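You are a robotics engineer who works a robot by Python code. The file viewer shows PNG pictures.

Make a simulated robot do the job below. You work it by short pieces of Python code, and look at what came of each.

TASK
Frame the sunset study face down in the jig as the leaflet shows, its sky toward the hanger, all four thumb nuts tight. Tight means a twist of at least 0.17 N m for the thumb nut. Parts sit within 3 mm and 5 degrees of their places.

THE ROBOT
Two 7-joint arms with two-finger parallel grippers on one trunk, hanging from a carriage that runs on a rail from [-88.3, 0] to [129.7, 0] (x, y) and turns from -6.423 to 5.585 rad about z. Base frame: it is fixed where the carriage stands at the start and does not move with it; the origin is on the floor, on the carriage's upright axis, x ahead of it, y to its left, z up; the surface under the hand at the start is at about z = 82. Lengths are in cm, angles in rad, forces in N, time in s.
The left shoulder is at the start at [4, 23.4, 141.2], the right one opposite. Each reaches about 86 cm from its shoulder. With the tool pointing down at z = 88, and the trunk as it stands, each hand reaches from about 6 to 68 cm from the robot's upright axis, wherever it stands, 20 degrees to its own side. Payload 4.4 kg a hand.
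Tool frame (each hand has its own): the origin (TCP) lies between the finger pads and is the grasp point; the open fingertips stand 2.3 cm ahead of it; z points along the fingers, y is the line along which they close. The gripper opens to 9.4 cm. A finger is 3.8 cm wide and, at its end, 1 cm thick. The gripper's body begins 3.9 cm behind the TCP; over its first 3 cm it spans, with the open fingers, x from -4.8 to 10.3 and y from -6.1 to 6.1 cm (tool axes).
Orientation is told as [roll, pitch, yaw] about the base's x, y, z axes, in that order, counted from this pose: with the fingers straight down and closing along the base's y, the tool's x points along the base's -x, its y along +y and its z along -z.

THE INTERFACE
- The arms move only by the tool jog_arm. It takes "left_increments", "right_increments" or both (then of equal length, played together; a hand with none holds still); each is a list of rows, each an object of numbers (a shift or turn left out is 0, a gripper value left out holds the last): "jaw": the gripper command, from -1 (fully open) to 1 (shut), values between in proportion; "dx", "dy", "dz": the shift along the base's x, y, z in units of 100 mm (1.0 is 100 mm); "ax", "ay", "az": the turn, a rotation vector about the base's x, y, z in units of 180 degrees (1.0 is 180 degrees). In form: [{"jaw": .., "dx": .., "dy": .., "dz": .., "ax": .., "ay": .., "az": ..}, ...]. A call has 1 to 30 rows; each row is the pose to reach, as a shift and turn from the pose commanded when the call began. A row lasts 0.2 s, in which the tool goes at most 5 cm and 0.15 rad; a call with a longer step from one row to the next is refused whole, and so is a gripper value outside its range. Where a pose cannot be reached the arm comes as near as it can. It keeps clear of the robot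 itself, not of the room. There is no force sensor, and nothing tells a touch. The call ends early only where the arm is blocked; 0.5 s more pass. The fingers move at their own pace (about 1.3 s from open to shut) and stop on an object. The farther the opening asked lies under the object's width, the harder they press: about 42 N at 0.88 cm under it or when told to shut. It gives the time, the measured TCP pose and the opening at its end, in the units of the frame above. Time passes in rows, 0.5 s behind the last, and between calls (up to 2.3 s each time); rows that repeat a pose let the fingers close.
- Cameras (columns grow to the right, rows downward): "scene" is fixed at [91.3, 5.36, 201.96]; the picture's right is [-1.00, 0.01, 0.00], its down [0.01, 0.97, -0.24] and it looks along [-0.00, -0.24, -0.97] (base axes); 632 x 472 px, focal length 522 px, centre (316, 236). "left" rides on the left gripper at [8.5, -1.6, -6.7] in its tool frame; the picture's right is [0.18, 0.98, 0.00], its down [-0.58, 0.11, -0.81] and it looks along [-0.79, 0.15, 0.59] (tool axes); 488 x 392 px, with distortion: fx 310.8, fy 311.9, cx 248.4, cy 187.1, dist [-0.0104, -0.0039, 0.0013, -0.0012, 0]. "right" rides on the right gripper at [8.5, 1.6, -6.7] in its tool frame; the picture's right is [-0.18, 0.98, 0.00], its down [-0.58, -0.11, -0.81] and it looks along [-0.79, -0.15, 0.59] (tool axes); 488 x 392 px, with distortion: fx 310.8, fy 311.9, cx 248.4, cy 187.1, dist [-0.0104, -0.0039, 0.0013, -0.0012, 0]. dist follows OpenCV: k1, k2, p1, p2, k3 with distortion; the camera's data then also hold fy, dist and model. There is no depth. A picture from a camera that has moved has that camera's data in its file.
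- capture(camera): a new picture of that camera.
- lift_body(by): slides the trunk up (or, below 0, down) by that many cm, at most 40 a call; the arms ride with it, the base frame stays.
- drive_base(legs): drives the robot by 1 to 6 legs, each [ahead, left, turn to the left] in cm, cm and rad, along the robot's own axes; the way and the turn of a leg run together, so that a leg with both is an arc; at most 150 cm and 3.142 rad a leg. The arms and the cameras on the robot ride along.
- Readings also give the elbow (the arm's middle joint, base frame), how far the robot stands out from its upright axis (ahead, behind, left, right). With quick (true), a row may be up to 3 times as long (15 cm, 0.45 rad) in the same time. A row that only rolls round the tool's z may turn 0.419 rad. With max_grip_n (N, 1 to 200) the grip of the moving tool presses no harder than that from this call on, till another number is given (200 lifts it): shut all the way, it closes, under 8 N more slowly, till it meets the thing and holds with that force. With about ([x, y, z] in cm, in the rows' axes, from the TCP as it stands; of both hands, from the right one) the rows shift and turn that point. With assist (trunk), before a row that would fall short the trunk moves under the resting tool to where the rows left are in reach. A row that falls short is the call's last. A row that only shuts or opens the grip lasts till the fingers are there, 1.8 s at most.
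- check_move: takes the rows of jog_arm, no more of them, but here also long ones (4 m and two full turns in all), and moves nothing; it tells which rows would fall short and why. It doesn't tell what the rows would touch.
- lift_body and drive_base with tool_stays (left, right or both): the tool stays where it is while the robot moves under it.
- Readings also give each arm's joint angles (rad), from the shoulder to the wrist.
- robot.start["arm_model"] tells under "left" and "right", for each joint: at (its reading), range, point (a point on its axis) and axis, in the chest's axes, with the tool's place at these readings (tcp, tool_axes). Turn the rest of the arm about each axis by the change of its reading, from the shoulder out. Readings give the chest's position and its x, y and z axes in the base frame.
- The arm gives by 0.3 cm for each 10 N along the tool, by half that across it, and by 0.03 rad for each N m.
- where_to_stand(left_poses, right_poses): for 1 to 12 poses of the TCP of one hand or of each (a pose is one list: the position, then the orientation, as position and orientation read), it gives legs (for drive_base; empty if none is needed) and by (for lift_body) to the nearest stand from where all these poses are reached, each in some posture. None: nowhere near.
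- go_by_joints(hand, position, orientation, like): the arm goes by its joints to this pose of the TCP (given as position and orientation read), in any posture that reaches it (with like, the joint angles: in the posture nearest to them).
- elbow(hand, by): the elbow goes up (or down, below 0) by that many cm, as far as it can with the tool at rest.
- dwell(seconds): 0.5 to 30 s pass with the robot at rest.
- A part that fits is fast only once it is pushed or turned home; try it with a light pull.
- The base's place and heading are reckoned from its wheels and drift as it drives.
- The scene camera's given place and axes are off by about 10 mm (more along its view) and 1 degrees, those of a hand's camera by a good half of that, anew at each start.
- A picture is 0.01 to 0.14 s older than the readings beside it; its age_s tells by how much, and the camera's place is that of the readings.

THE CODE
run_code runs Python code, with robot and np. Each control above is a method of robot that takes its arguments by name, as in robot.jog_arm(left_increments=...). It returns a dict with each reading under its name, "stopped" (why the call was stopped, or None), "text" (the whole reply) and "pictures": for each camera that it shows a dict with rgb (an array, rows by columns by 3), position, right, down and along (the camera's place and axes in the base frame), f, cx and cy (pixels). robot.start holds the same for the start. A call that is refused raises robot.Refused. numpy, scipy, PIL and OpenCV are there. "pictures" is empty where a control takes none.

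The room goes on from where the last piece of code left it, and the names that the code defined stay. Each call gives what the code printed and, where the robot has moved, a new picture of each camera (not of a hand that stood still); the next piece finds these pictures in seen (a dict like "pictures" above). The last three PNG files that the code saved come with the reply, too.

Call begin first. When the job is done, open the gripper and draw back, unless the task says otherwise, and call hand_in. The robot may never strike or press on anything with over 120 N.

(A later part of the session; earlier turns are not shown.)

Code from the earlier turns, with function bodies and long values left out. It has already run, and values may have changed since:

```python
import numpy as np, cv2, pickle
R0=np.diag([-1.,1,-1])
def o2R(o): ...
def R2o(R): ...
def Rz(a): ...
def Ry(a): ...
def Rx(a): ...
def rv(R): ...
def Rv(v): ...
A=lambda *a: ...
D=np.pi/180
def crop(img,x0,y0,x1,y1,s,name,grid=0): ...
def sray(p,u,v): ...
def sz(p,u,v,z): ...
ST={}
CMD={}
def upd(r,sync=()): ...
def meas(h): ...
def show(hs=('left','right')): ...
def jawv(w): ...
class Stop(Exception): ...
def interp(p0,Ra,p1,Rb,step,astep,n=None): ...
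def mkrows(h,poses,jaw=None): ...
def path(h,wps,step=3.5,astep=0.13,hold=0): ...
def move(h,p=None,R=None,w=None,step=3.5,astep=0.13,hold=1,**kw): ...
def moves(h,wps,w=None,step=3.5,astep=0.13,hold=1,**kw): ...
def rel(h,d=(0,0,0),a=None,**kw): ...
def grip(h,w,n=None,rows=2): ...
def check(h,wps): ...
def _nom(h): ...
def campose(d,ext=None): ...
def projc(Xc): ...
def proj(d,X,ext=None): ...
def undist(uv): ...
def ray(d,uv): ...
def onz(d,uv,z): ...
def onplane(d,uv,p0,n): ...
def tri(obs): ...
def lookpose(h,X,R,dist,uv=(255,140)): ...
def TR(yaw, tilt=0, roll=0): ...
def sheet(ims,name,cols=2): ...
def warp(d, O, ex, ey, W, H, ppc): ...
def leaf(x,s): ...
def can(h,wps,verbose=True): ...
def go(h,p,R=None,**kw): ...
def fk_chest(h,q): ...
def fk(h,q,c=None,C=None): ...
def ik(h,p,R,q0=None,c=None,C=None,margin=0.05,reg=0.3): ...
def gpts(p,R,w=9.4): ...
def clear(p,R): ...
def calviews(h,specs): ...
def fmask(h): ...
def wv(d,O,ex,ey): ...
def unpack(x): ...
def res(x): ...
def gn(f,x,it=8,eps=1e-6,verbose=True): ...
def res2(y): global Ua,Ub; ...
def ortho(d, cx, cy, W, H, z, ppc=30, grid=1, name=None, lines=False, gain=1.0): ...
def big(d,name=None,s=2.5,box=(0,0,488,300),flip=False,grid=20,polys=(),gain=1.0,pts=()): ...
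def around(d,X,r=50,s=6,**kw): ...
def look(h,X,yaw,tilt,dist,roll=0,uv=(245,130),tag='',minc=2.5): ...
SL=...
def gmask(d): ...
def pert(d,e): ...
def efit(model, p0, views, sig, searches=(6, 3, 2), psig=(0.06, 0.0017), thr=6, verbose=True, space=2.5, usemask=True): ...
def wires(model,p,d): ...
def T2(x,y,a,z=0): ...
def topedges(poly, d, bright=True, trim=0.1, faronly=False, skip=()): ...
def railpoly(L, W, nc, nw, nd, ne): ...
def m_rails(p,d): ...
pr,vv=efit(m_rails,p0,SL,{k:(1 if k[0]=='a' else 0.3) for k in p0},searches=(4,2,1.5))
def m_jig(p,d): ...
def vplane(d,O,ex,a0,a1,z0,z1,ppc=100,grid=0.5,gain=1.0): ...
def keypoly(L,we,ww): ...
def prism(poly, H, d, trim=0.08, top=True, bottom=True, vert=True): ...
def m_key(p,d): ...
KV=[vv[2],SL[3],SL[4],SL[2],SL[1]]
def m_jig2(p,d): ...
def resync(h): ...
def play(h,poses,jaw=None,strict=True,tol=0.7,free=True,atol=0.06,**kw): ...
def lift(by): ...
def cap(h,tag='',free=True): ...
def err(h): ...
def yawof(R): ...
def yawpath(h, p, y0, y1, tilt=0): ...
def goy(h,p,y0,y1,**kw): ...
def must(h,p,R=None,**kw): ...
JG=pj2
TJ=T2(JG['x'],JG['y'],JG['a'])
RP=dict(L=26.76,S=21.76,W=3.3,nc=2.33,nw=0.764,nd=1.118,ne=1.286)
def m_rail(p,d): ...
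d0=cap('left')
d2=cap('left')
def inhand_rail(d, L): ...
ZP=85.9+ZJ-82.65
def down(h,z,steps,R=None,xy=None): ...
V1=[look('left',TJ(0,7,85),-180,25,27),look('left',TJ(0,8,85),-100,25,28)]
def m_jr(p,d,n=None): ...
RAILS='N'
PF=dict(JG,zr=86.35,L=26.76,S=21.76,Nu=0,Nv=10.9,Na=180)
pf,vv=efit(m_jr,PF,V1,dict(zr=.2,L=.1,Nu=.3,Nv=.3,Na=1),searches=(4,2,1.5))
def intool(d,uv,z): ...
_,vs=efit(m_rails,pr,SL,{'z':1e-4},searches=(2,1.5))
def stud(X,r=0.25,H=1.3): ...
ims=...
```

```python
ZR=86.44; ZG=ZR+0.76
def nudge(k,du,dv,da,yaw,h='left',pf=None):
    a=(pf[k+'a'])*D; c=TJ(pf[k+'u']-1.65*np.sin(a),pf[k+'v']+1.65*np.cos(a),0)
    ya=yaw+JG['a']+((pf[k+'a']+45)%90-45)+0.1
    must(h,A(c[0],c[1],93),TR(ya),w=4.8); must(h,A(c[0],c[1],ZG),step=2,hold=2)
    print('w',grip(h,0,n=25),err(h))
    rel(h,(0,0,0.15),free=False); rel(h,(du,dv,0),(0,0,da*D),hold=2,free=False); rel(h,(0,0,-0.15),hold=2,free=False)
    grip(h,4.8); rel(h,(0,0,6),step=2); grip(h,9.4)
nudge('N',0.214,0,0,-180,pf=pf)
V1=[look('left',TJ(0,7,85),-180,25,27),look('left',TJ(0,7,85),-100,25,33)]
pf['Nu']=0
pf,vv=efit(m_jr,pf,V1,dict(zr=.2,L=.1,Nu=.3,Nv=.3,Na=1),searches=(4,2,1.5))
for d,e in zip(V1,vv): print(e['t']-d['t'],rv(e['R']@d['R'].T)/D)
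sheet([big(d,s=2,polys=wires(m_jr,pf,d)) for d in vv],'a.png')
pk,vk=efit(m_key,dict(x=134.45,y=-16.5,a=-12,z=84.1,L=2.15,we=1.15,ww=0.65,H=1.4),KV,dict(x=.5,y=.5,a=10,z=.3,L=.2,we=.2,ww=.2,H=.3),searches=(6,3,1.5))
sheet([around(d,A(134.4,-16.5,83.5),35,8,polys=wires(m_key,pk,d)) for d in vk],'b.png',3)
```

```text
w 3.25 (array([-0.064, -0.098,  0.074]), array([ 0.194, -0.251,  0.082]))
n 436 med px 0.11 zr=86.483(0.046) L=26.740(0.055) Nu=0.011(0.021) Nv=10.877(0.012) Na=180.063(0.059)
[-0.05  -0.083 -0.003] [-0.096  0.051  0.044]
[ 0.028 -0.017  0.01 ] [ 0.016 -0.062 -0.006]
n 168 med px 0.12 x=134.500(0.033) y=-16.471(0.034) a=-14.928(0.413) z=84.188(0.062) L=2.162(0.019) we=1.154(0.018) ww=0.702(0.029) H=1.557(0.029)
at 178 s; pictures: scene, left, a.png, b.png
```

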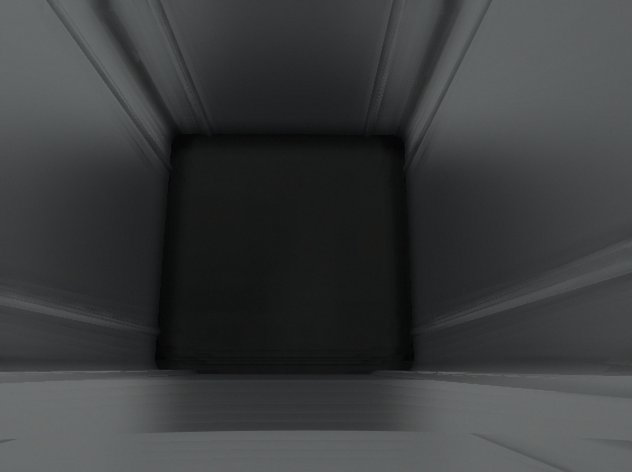

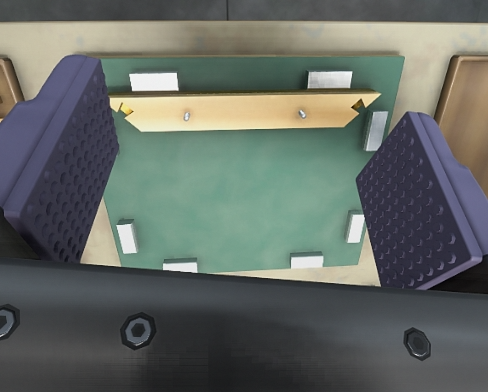

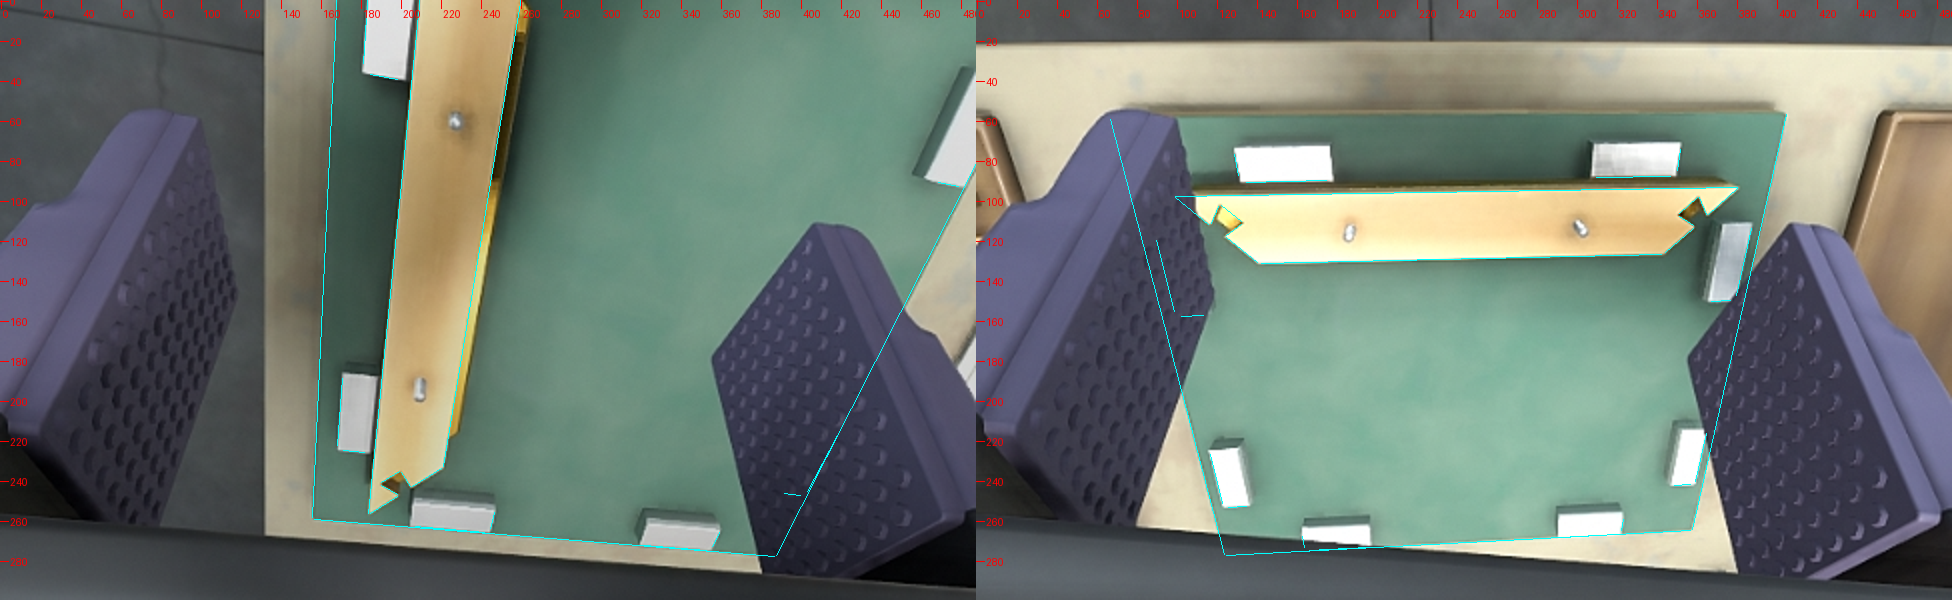

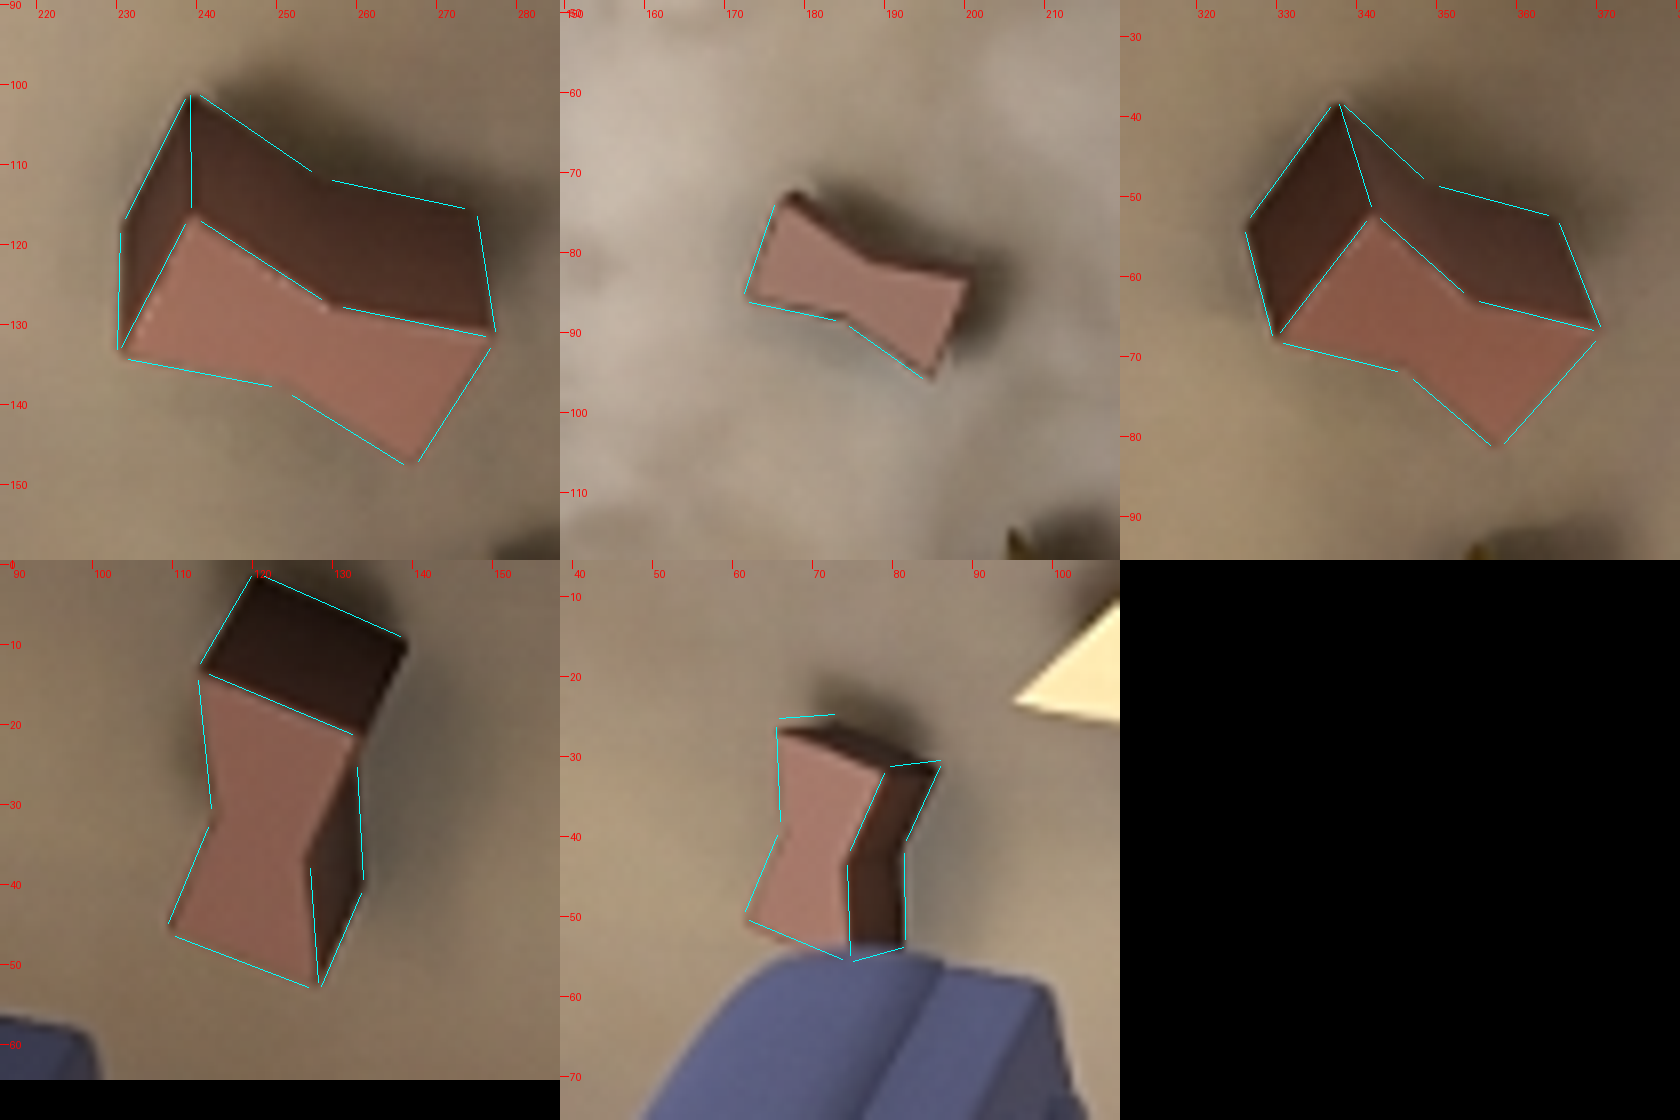

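```python
def pickrail(x,y,yaw,y0):
    goy('left',A(x,y,95),y0,yaw,w=4.8)
    must('left',A(x,y,85.9),TR(yaw),step=2,hold=2)
    print('w',grip('left',0,n=40),err('left'))
    rel('left',(0,0,8),step=2); d=cap('left'); inhand_rail(d,0); return d
must('left',A(112,-25,100),TR(-90))
d=pickrail(138.03,-32.47,-90.1,-90)
tgt=TJ(0,-(10.93-1.65),0)
print(can('left',yawpath('left',A(tgt[0],tgt[1],93),-90,0)))
big(d,'a.png',5,(180,190,290,290),grid=10)
```

```text
w 3.24 (array([-0.075,  0.009,  0.019]), array([-0.109, -0.109,  0.144]))
n 54 med px 0.18 y=-0.029(0.005) a=0.246(0.073) z=0.813(0.020) t=-0.024(0.053)
True
at 186 s; pictures: scene, left, a.png
```

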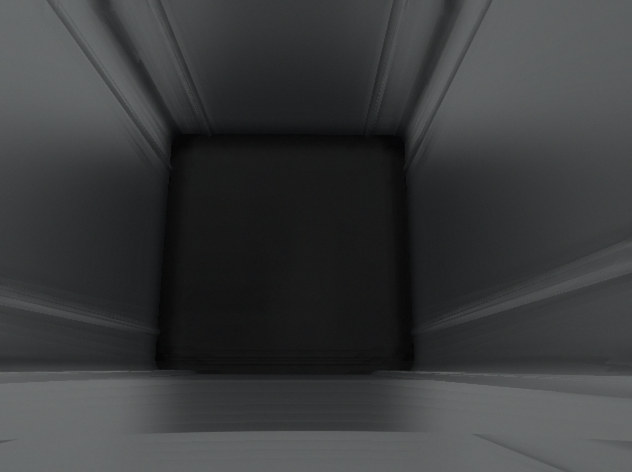

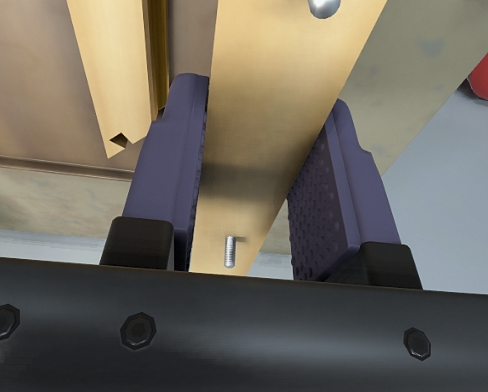

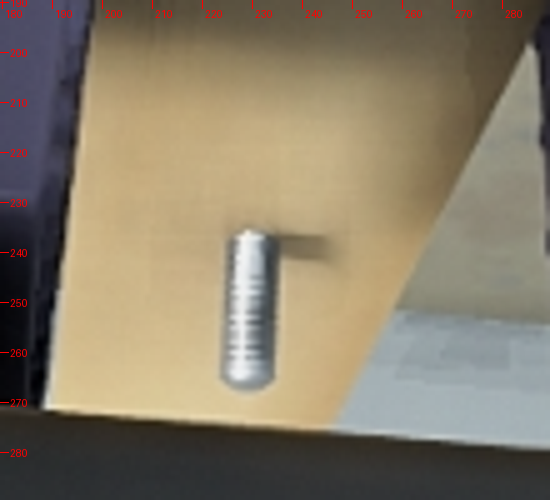

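```python
ZP=87.17
goy('left',A(118,-25,94),-90,-50); goy('left',A(tgt[0],tgt[1],93),-50,0.05)
must('left',A(tgt[0],tgt[1],ZP+1.8),TR(0.05),hold=2); print(err('left'))
down('left',ZP,(0.8,0.2,0.0),TR(0.05))
grip('left',4.8); rel('left',(0,0,6),step=2); grip('left',9.4)
V1=[look('left',TJ(0,-7,85),-20,15,30),look('left',TJ(0,-3,85),-95,30,35),look('left',TJ(0,-3,85),-180,25,33)]
V1=[d for d in V1 if d]
RAILS='NF'; pf.update(Fu=0,Fv=-10.9,Fa=0)
pf,vv=efit(m_jr,pf,V1,dict(zr=.2,L=.1,Nu=.3,Nv=.3,Na=1,Fu=.3,Fv=.3,Fa=1),searches=(4,2,1.5))
for d,e in zip(V1,vv): print(e['t']-d['t'],rv(e['R']@d['R'].T)/D)
sheet([big(d,s=2,polys=wires(m_jr,pf,d)) for d in vv],'a.png')
```

```text
(array([ 0.1  ,  0.034, -0.086]), array([-0.   , -0.   , -0.212]))
0.8 [0.08  0.004 0.03 ] [-0.    -0.    -0.107] 3.24
0.2 [ 0.06   0.074 -0.1  ] [-0.    -0.    -0.222] 3.24
0.0 [0.1   0.094 0.09 ] [-0.    -0.115 -0.222] 3.24
n 889 med px 0.08 zr=86.487(0.029) L=26.734(0.029) Nu=0.004(0.022) Nv=10.873(0.013) Na=180.112(0.069) Fu=-0.030(0.015) Fv=-10.883(0.012) Fa=-0.144(0.052)
[-0.107  0.168 -0.194] [ 0.078  0.001 -0.037]
[0.009 0.069 0.014] [ 0.072 -0.044 -0.046]
[-0.065 -0.079 -0.014] [-0.108  0.012 -0.135]
at 205 s; pictures: scene, left, a.png
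```

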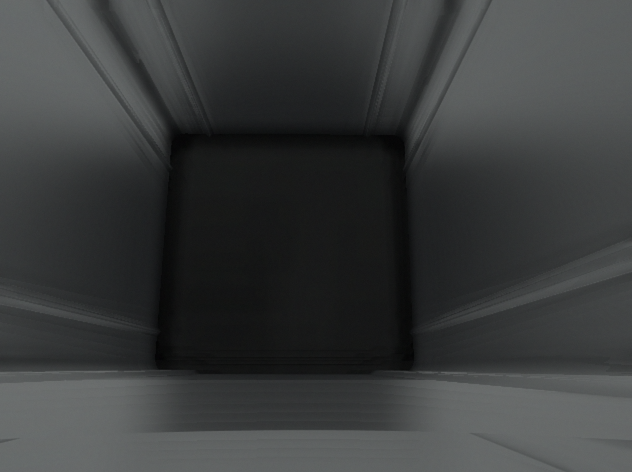

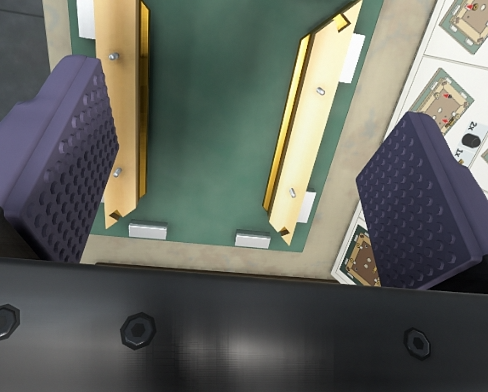

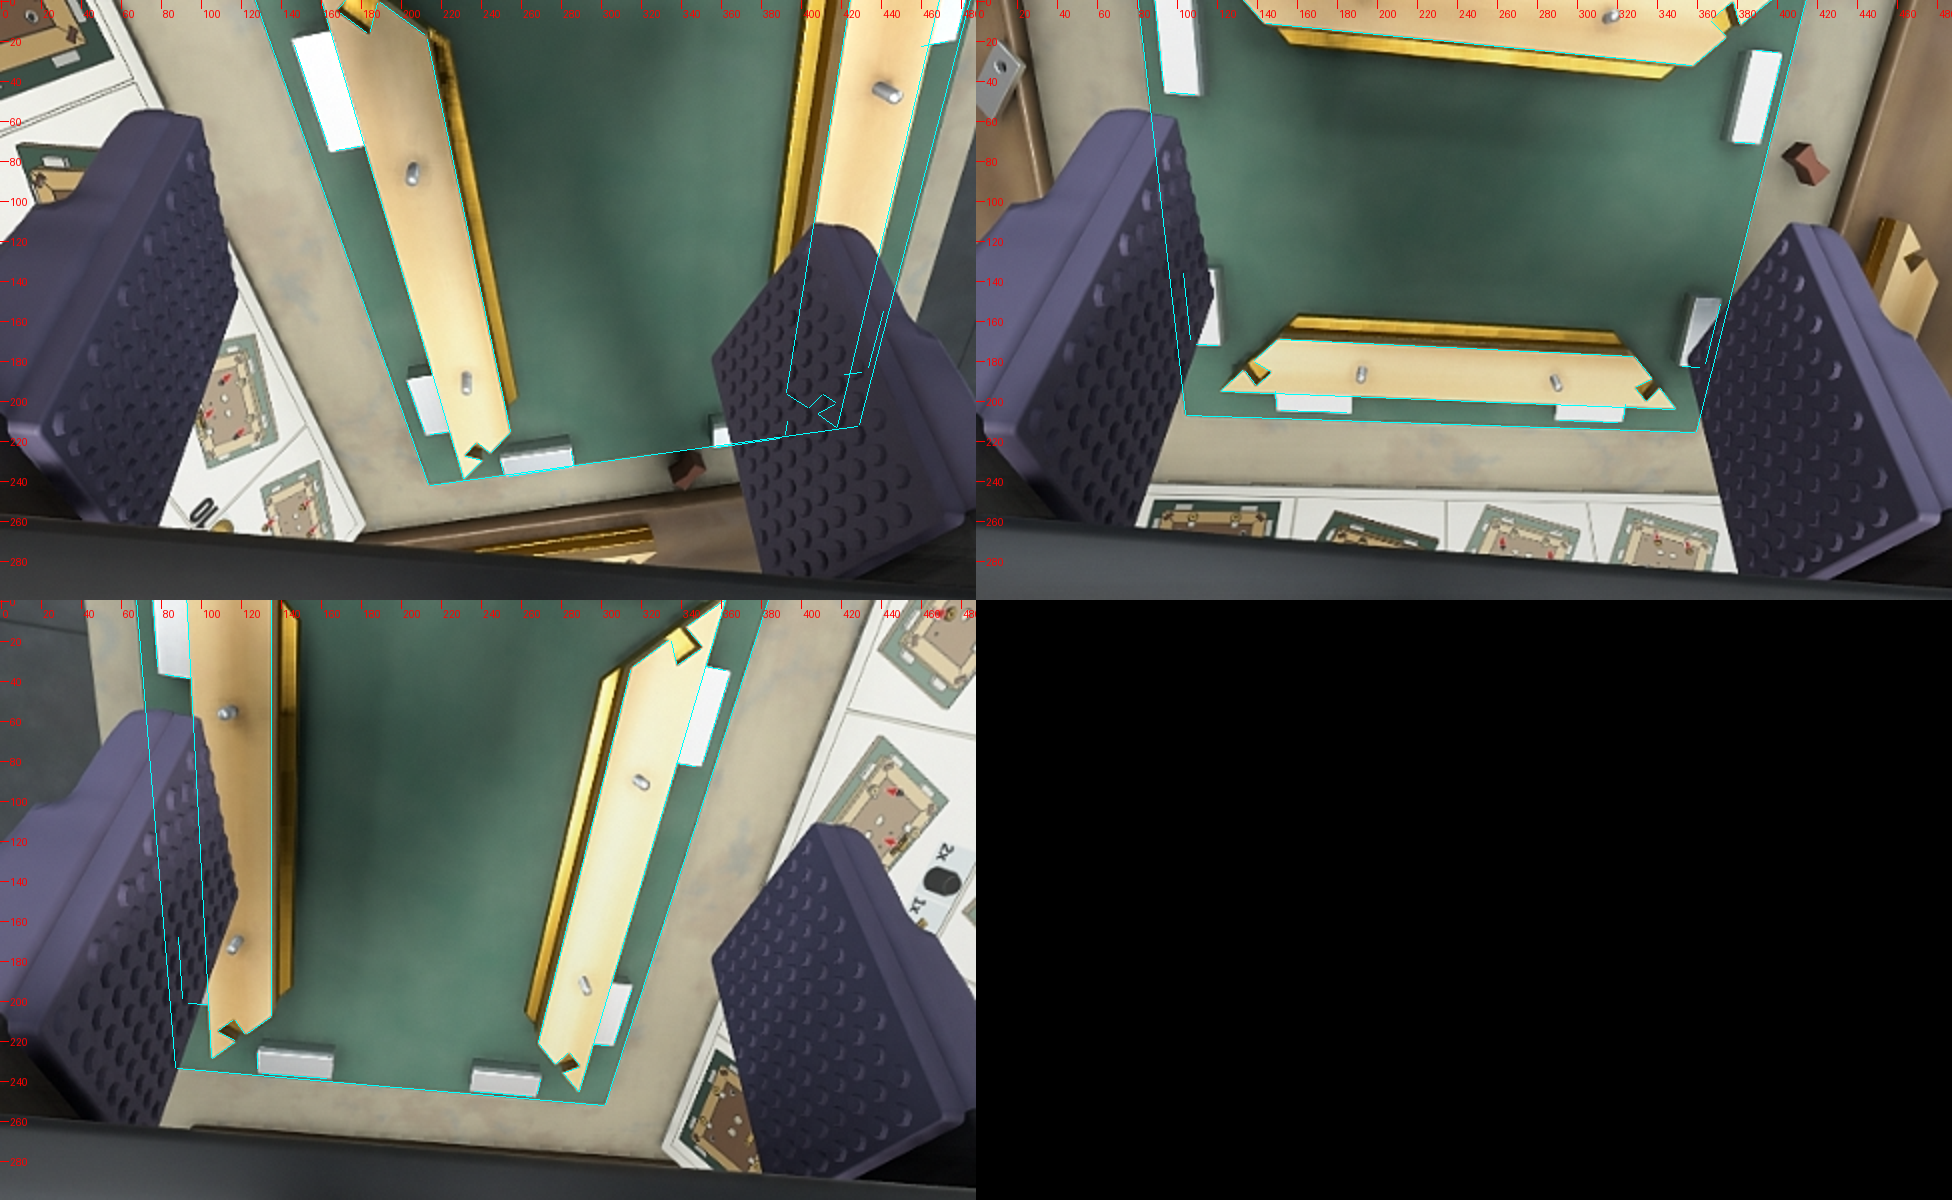

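```python
must('left',A(108,-25,100),TR(-110))
d=pickrail(117.665,-32.45,-90.1,-110)
tgt=TJ(-(13.41-1.65),0,0)
must('left',A(105,-22,94),TR(-90)); must('left',A(tgt[0]-0.5,tgt[1],94),TR(-90))
must('left',A(tgt[0]-0.5,tgt[1],ZP+3.0),TR(-90.0),hold=2); print(err('left'))
d1=cap('left')
sheet([big(d,s=2),big(d1,s=2,polys=wires(m_jr,pf,d1))],'a.png'); show()
```

```text
w 3.26 (array([-0.065, -0.05 , -0.11 ]), array([-0.114,  0.058, -0.141]))
n 59 med px 0.18 y=-0.025(0.005) a=0.241(0.069) z=0.749(0.020) t=0.005(0.047)
(array([ 0.001,  0.128, -0.08 ]), array([-0.114,  0.058, -0.241]))
left p [ 78.39 -22.25  90.09] o(deg) [ -0.057  -0.115 -90.241] w 3.24 err [ 0.001  0.128 -0.08 ] [-0.114  0.058 -0.241] q [0.649, -0.077, -1.833, 1.443, 0.656, -1.372, 1.738] elb [109.91, -25.65, 115.34]
right p [ 51.98 -20.02 103.07] o(deg) [  0.401   0.172 -89.84 ] w 9.4 err [-0.01  -0.01   0.075] [ 0.086 -0.229  0.051] q [0.831, 1.517, -1.864, 2.297, 0.714, -0.901, 1.101] elb [31.31, -7.59, 141.31]
base [91.91, -0.32, -1.561] chest [91.84, -0.04, 145.21] t 217.8
at 218 s; pictures: scene, left, a.png
```

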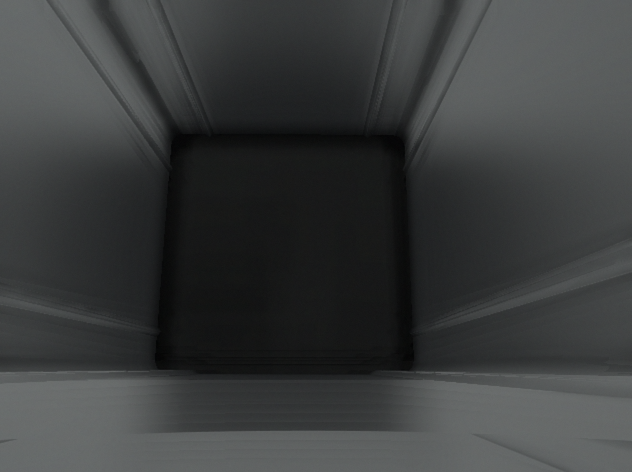

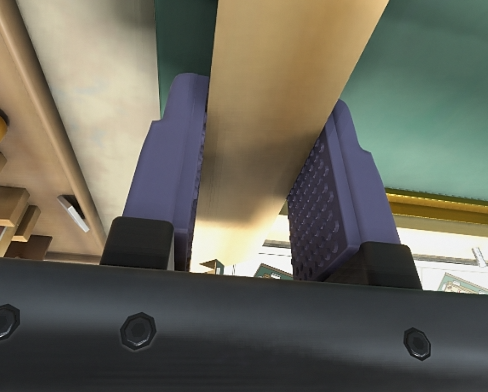

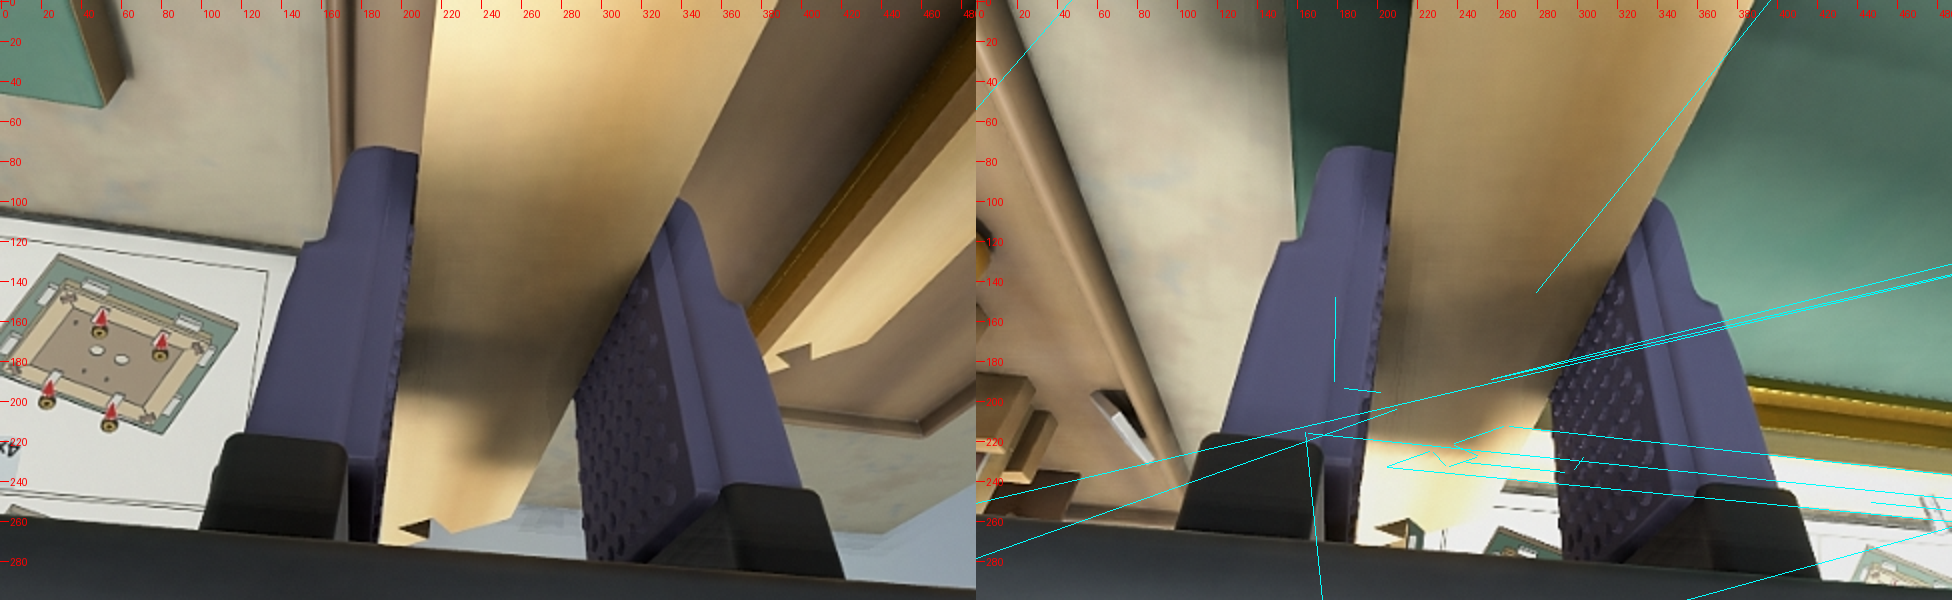

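```python
def inhand_short(d,sgn=1):
    def m(p,dd):
        # rail frame in the level tool frame (x fwd = -tool x)
        Rl=d['R']@R0; T=lambda q: d['t']+Rl@(A(p['u'],p['v'],-p['z'])+Rz(p['a']*D)@(q-A(0,1.65,0)))
        return topedges([T(q) for q in railpoly(21.74,3.3,RP['nc'],RP['nw'],RP['nd'],RP['ne'])],d)[2:7]+[(T(A(-5,0,0)),T(A(9,0,0)),Rl[:,1],True),(T(A(-5,3.3,0)),T(A(7,3.3,0)),-Rl[:,1],True)]
    p,_=efit(m,dict(u=0,v=0,a=0,z=0.77),[d],dict(u=.3,v=.2,a=1,z=.05),searches=(4,2,1.5),psig=(1e-4,1e-6),usemask=False,space=1.5); return p
ih=inhand_short(d)
yy=tgt[1]+ih['u']-0.06
down('left',ZP,(2.2,1.55),TR(-89.9),xy=(tgt[0]-0.5,yy))
down('left',ZP,(1.55,),xy=(tgt[0],yy))
down('left',ZP,(0.9,0.3,0.0),xy=(tgt[0],yy))
```

```text
n 116 med px 0.11 u=-0.020(0.038) v=-0.025(0.005) a=-0.246(0.046) z=0.749(0.013)
2.2 [-0.059 -0.072  0.02 ] [-0.115 -0.057 -0.341] 3.24
1.55 [-0.029 -0.012 -0.06 ] [-0.115  0.057 -0.341] 3.24
1.55 [-0.149  0.048 -0.01 ] [-0.115  0.057 -0.341] 3.24
0.9 [ 0.061  0.008 -0.05 ] [-0.229 -0.057 -0.341] 3.24
0.3 [-0.059 -0.002  0.08 ] [-0.057 -0.057 -0.169] 3.24
0.0 [ 0.021 -0.012  0.07 ] [-0.172 -0.057 -0.112] 3.24
at 223 s; pictures: scene, left
```

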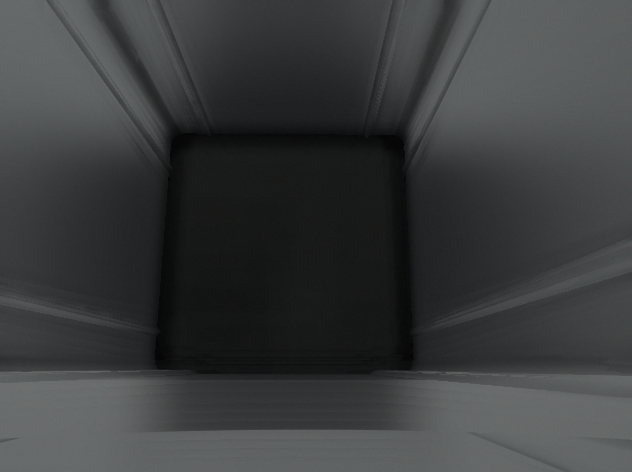

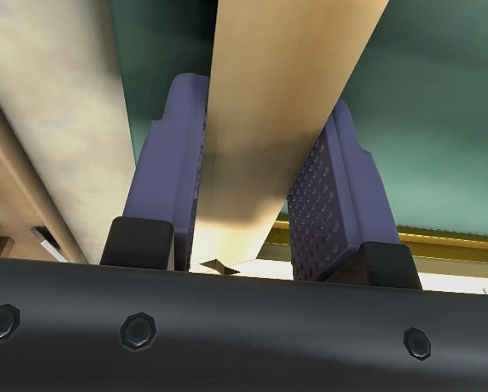

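```python
grip('left',4.8); rel('left',(0,0,7),step=2)
must('left',A(110,-25,97),TR(-90))
d=pickrail(131.24,-32.45,-90.1,-90); ih=inhand_short(d)
tgt=TJ((13.41-1.65),0,0)
goy('left',A(122,-23,95),-90,-180); goy('left',A(tgt[0]+0.5,tgt[1],94),-180,-270)
yy=tgt[1]-ih['u']
must('left',A(tgt[0]+0.5,yy,ZP+3.0),TR(-269.9),hold=2); print(err('left')); show()
```

```text
w 3.26 (array([ 0.09,  0.14, -0.09]), array([-0.172, -0.057,  0.088]))
n 56 med px 0.18 y=-0.026(0.005) a=0.279(0.071) z=0.757(0.020) t=0.019(0.048)
n 112 med px 0.14 u=0.089(0.040) v=-0.027(0.005) a=-0.302(0.049) z=0.764(0.013)
(array([-0.069, -0.078, -0.12 ]), array([-0.057, -0.115, -0.203]))
left p [102.84 -22.58  90.05] o(deg) [-0.115  0.057 89.897] w 3.22 err [-0.069 -0.078 -0.12 ] [-0.057 -0.115 -0.203] q [0.948, 0.449, -2.213, 1.943, 0.592, -1.105, -1.199] elb [129.37, -31.26, 123.46]
right p [ 51.98 -20.03 103.07] o(deg) [  0.458   0.057 -89.84 ] w 9.4 err [-0.01  -0.02   0.075] [-0.028 -0.287  0.051] q [0.831, 1.518, -1.864, 2.299, 0.716, -0.902, 1.101] elb [31.14, -7.79, 141.48]
base [91.91, -0.32, -1.561] chest [91.88, -0.08, 145.14] t 240.6
at 241 s; pictures: scene, left
```

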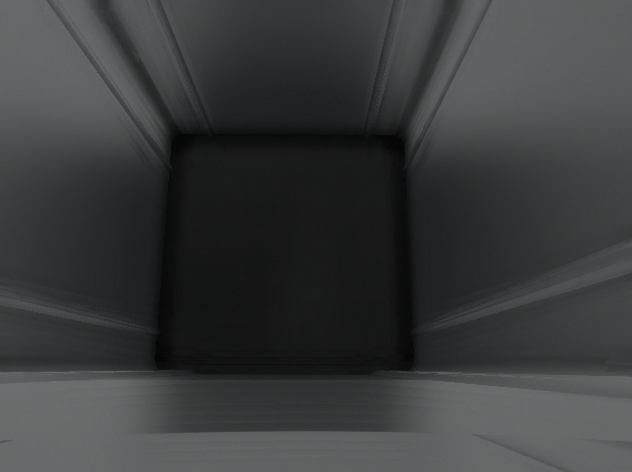

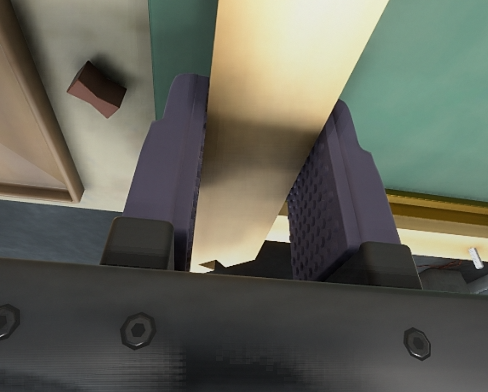

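```python
yy+=0.04
down('left',ZP,(2.2,1.55),TR(-269.8),xy=(tgt[0]+0.5,yy))
down('left',ZP,(1.55,0.9,0.3,0.0),xy=(tgt[0]+0.02,yy))
if err('left')[0][2]<0.25:
    grip('left',4.8); rel('left',(0,0,7),step=2); grip('left',9.4)
    goy('left',A(100,-22,100),-270,-180)
    V1=[look('left',TJ(0,0,85),-180,30,36),look('left',TJ(0,0,85),-100,30,36),look('left',TJ(8,0,86),-100,30,27),look('left',TJ(-6,0,86),-100,30,27)]
    V1=[d for d in V1 if d]
    RAILS='NFLR'; pf.update(Lu=13.4,Lv=0,La=90,Ru=-13.4,Rv=0,Ra=-90,S=21.74)
    SIG={k+c:s for k in'NFLR' for c,s in(('u',.3),('v',.3),('a',1))}
    def m_jr(p,d):
        out=m_jig(p,d)
        for k in RAILS:
            T=T2(*T2(p['x'],p['y'],p['a'])(p[k+'u'],p[k+'v'],0)[:2],p['a']+p[k+'a'],p['zr'])
            out+=topedges([T(q) for q in railpoly(p['L'] if k in'NF' else p['S'],RP['W'],RP['nc'],RP['nw'],RP['nd'],RP['ne'])],d,skip=(0,4,6,10))
        return out
    pf,vv=efit(m_jr,pf,V1,dict(SIG,zr=.2),searches=(3,2,1.5),space=1.5)
    for d,e in zip(V1,vv): print(e['t']-d['t'],rv(e['R']@d['R'].T)/D)
    sheet([big(d,s=2) for d in vv],'a.png')
```

```text
2.2 [-0.019  0.152  0.01 ] [-0.057 -0.    -0.303] 3.22
1.55 [-0.029  0.092 -0.14 ] [-0.172 -0.115 -0.303] 3.22
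1.55 [-0.009 -0.118  0.04 ] [-0.057 -0.115 -0.188] 3.22
0.9 [-0.049  0.042 -0.   ] [-0.172 -0.115 -0.303] 3.22
0.3 [-0.009  0.092  0.   ] [-0.057 -0.    -0.303] 3.22
0.0 [0.081 0.092 0.07 ] [-0.057 -0.    -0.188] 3.22
n 2101 med px 0.10 zr=86.458(0.017) Nu=-0.022(0.016) Nv=10.920(0.008) Na=180.131(0.042) Fu=-0.042(0.015) Fv=-10.912(0.011) Fa=-0.082(0.052) Lu=13.370(0.009) Lv=0.049(0.012) La=89.962(0.054) Ru=-13.425(0.009) Rv=0.014(0.013) Ra=-89.948(0.054)
[-0.012 -0.05   0.058] [-0.198 -0.066  0.124]
[ 0.005  0.036 -0.011] [ 0.033 -0.085 -0.054]
[ 0.073 -0.011 -0.025] [ 0.09  -0.107 -0.066]
[ 0.052 -0.054 -0.028] [ 0.037 -0.103  0.   ]
at 260 s; pictures: scene, left, a.png
```

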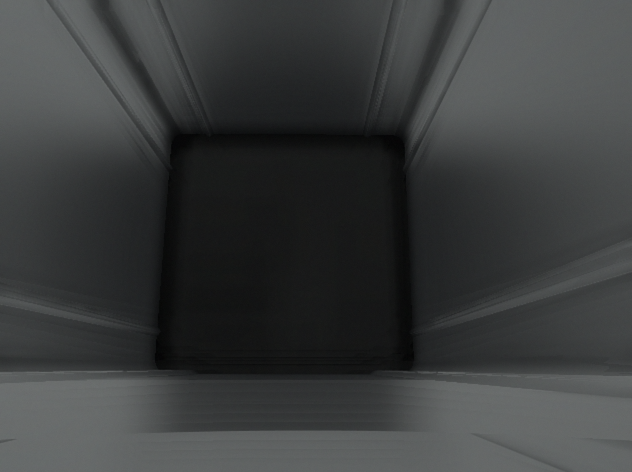

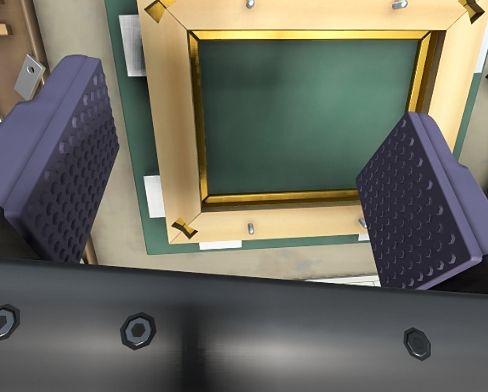

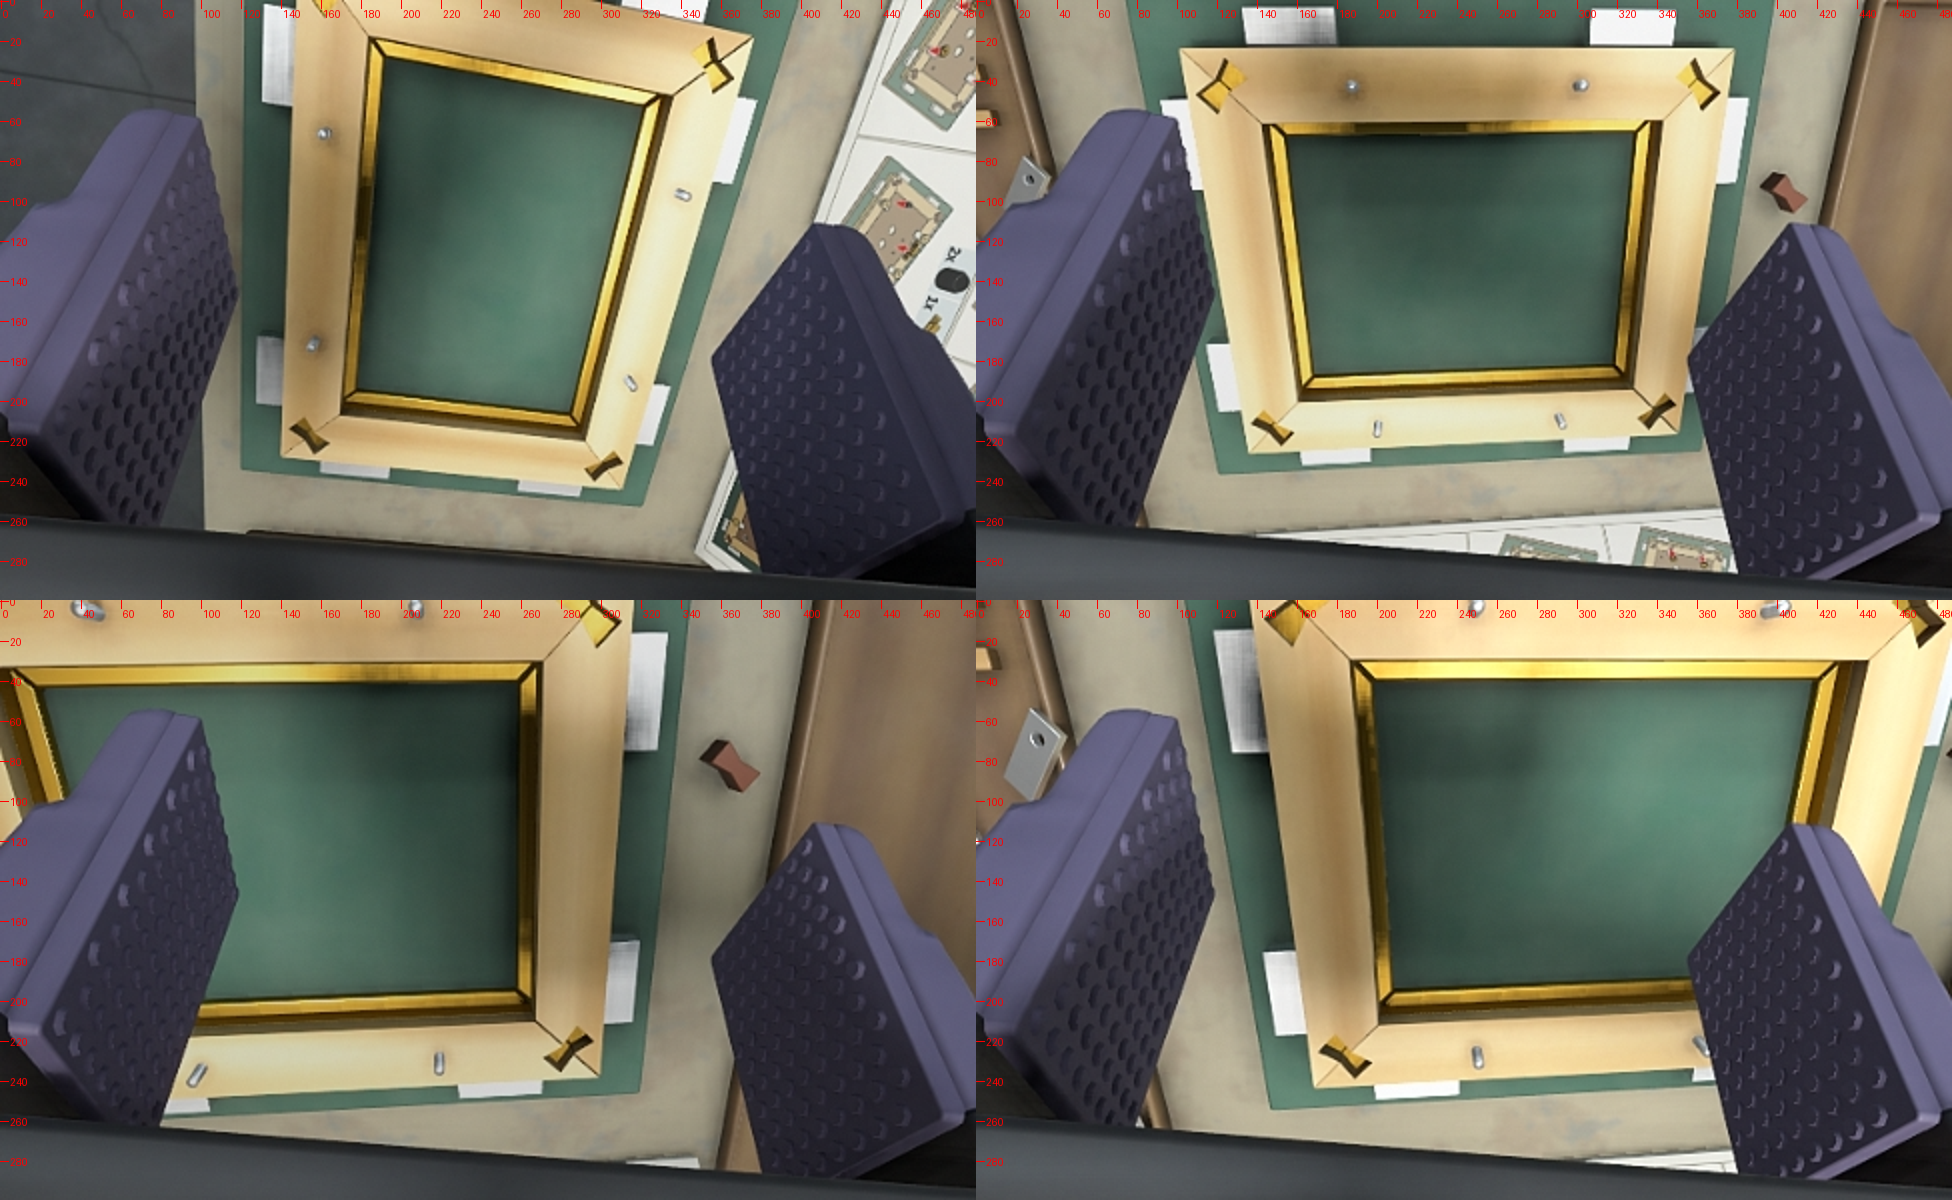

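```python
kb=onz(vv[2],(365,82),83.6); kc=onz(SL[3],(315,210),83.6); kd=onz(SL[3],(330,73),83.6); print(kb,kc,kd)
VB=[look('left',kb,-100,20,20),look('left',kb,-180,10,19)]
must('left',A(130,-22,97),TR(-130))
VD=[look('left',kd,-90,20,20),look('left',kd,-170,10,19)]
VC=[look('left',kc,-170,10,19),look('left',kc,-90,20,20)]
sheet([ortho(d,k[0],k[1],6,6,83.65,70,1,lines=True,gain=1.3) for k,Vv in((kb,VB),(kc,VC),(kd,VD)) for d in Vv],'a.png',4)
```

```text
[109.83 -18.88  83.6 ] [149.349 -27.554  83.6  ] [147.135 -13.499  83.6  ]
at 275 s; pictures: scene, left, a.png
```

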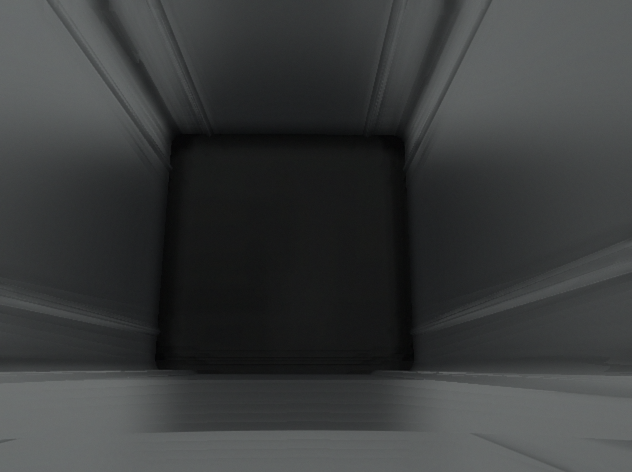

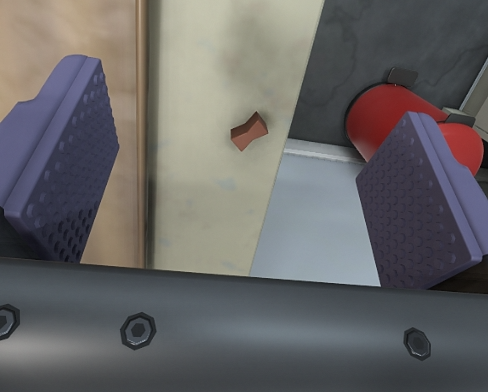

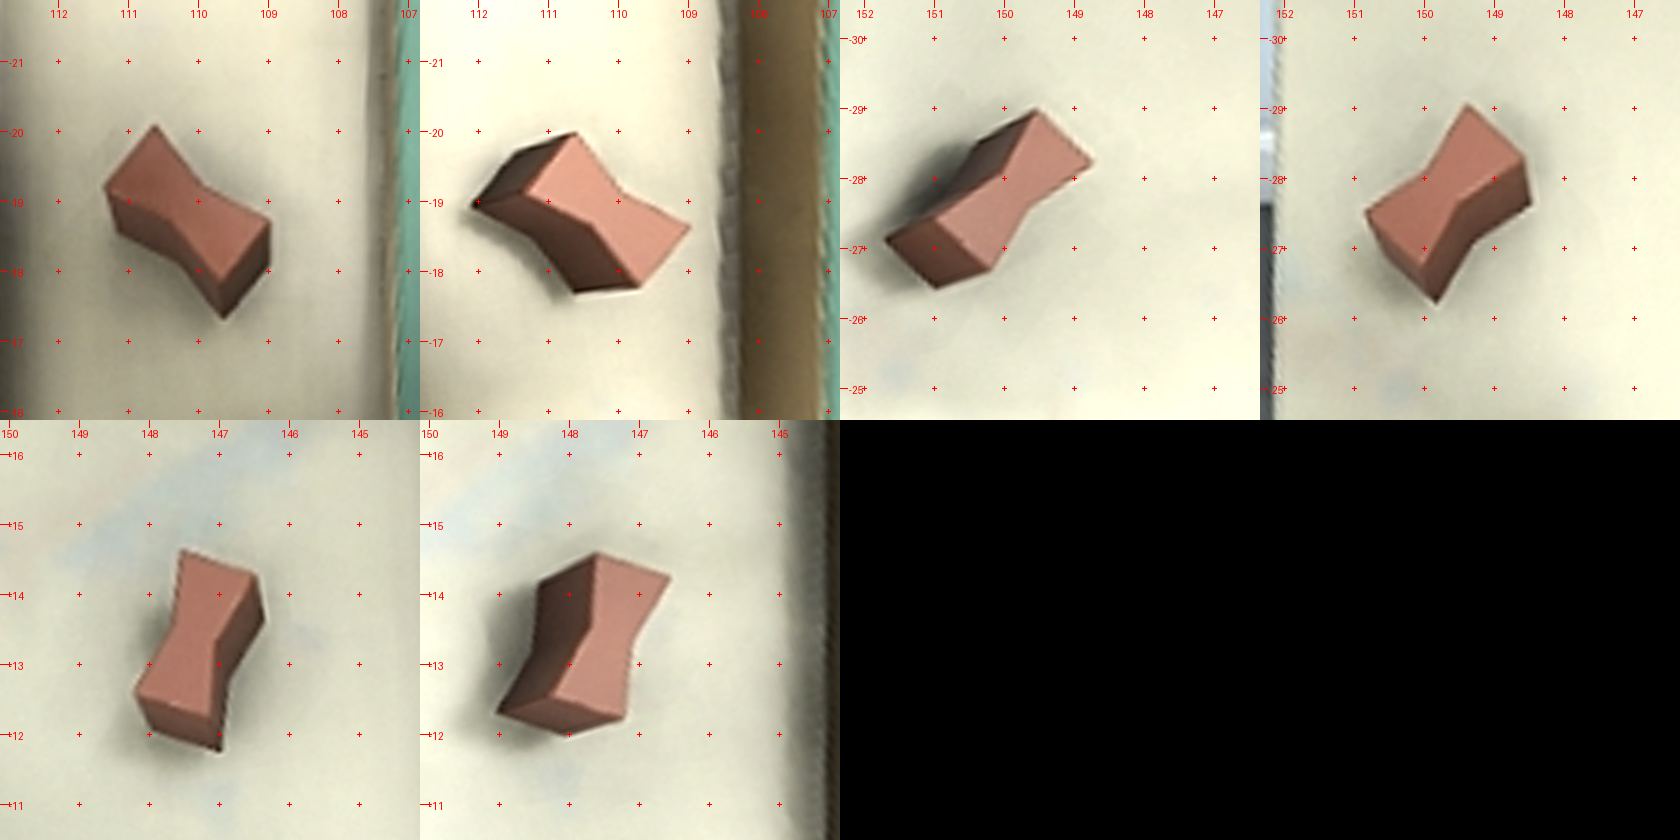

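```python
KD=dict(L=2.15,we=1.14,ww=0.68,H=1.56)
KEYS={'A':pk}
for nme,Vv,(x_,y_,a_) in(('B',VB,(110.15,-18.93,-41)),('C',VC,(149.8,-27.9,48)),('D',VD,(147.37,-13.43,72))):
    KEYS[nme],_=efit(m_key,dict(KD,x=x_,y=y_,a=a_,z=83.55),Vv,dict(x=.3,y=.3,a=10,z=.2,L=.1,we=.1,ww=.1,H=.1),searches=(4,2,1.5),space=1.5)
k=KEYS['C']; yw=k['a']-180
must('left',A(k['x'],k['y'],92),TR(yw),w=3.0)
must('left',A(k['x'],k['y'],k['z']+2.3+0.6),TR(yw),hold=2)
d=cap('left'); k2,vv=efit(m_key,k,[d],dict(x=.3,y=.3,a=5),searches=(5,2,1.5),space=1.5,psig=(0.01,0.0003))
around(vv[0],A(k['x'],k['y'],k['z']),70,6,polys=wires(m_key,k2,vv[0]),name='a.png'); print(err('left'))
```

```text
n 184 med px 0.08 L=2.154(0.018) we=1.151(0.021) ww=0.679(0.025) H=1.581(0.030) x=110.148(0.053) y=-18.922(0.053) a=-39.668(0.457) z=83.684(0.105)
n 147 med px 0.11 L=2.169(0.024) we=1.158(0.022) ww=0.676(0.027) H=1.575(0.032) x=149.753(0.051) y=-27.919(0.057) a=46.359(0.484) z=83.534(0.105)
n 184 med px 0.09 L=2.168(0.018) we=1.151(0.021) ww=0.665(0.026) H=1.589(0.030) x=147.364(0.051) y=-13.446(0.055) a=71.882(0.449) z=83.611(0.104)
n 148 med px 0.50 x=149.654(0.012) y=-28.077(0.013) a=46.277(0.262)
(array([-0.153,  0.049, -0.024]), array([-0.2  , -0.126,  0.085]))
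at 278 s; pictures: scene, left, a.png
```

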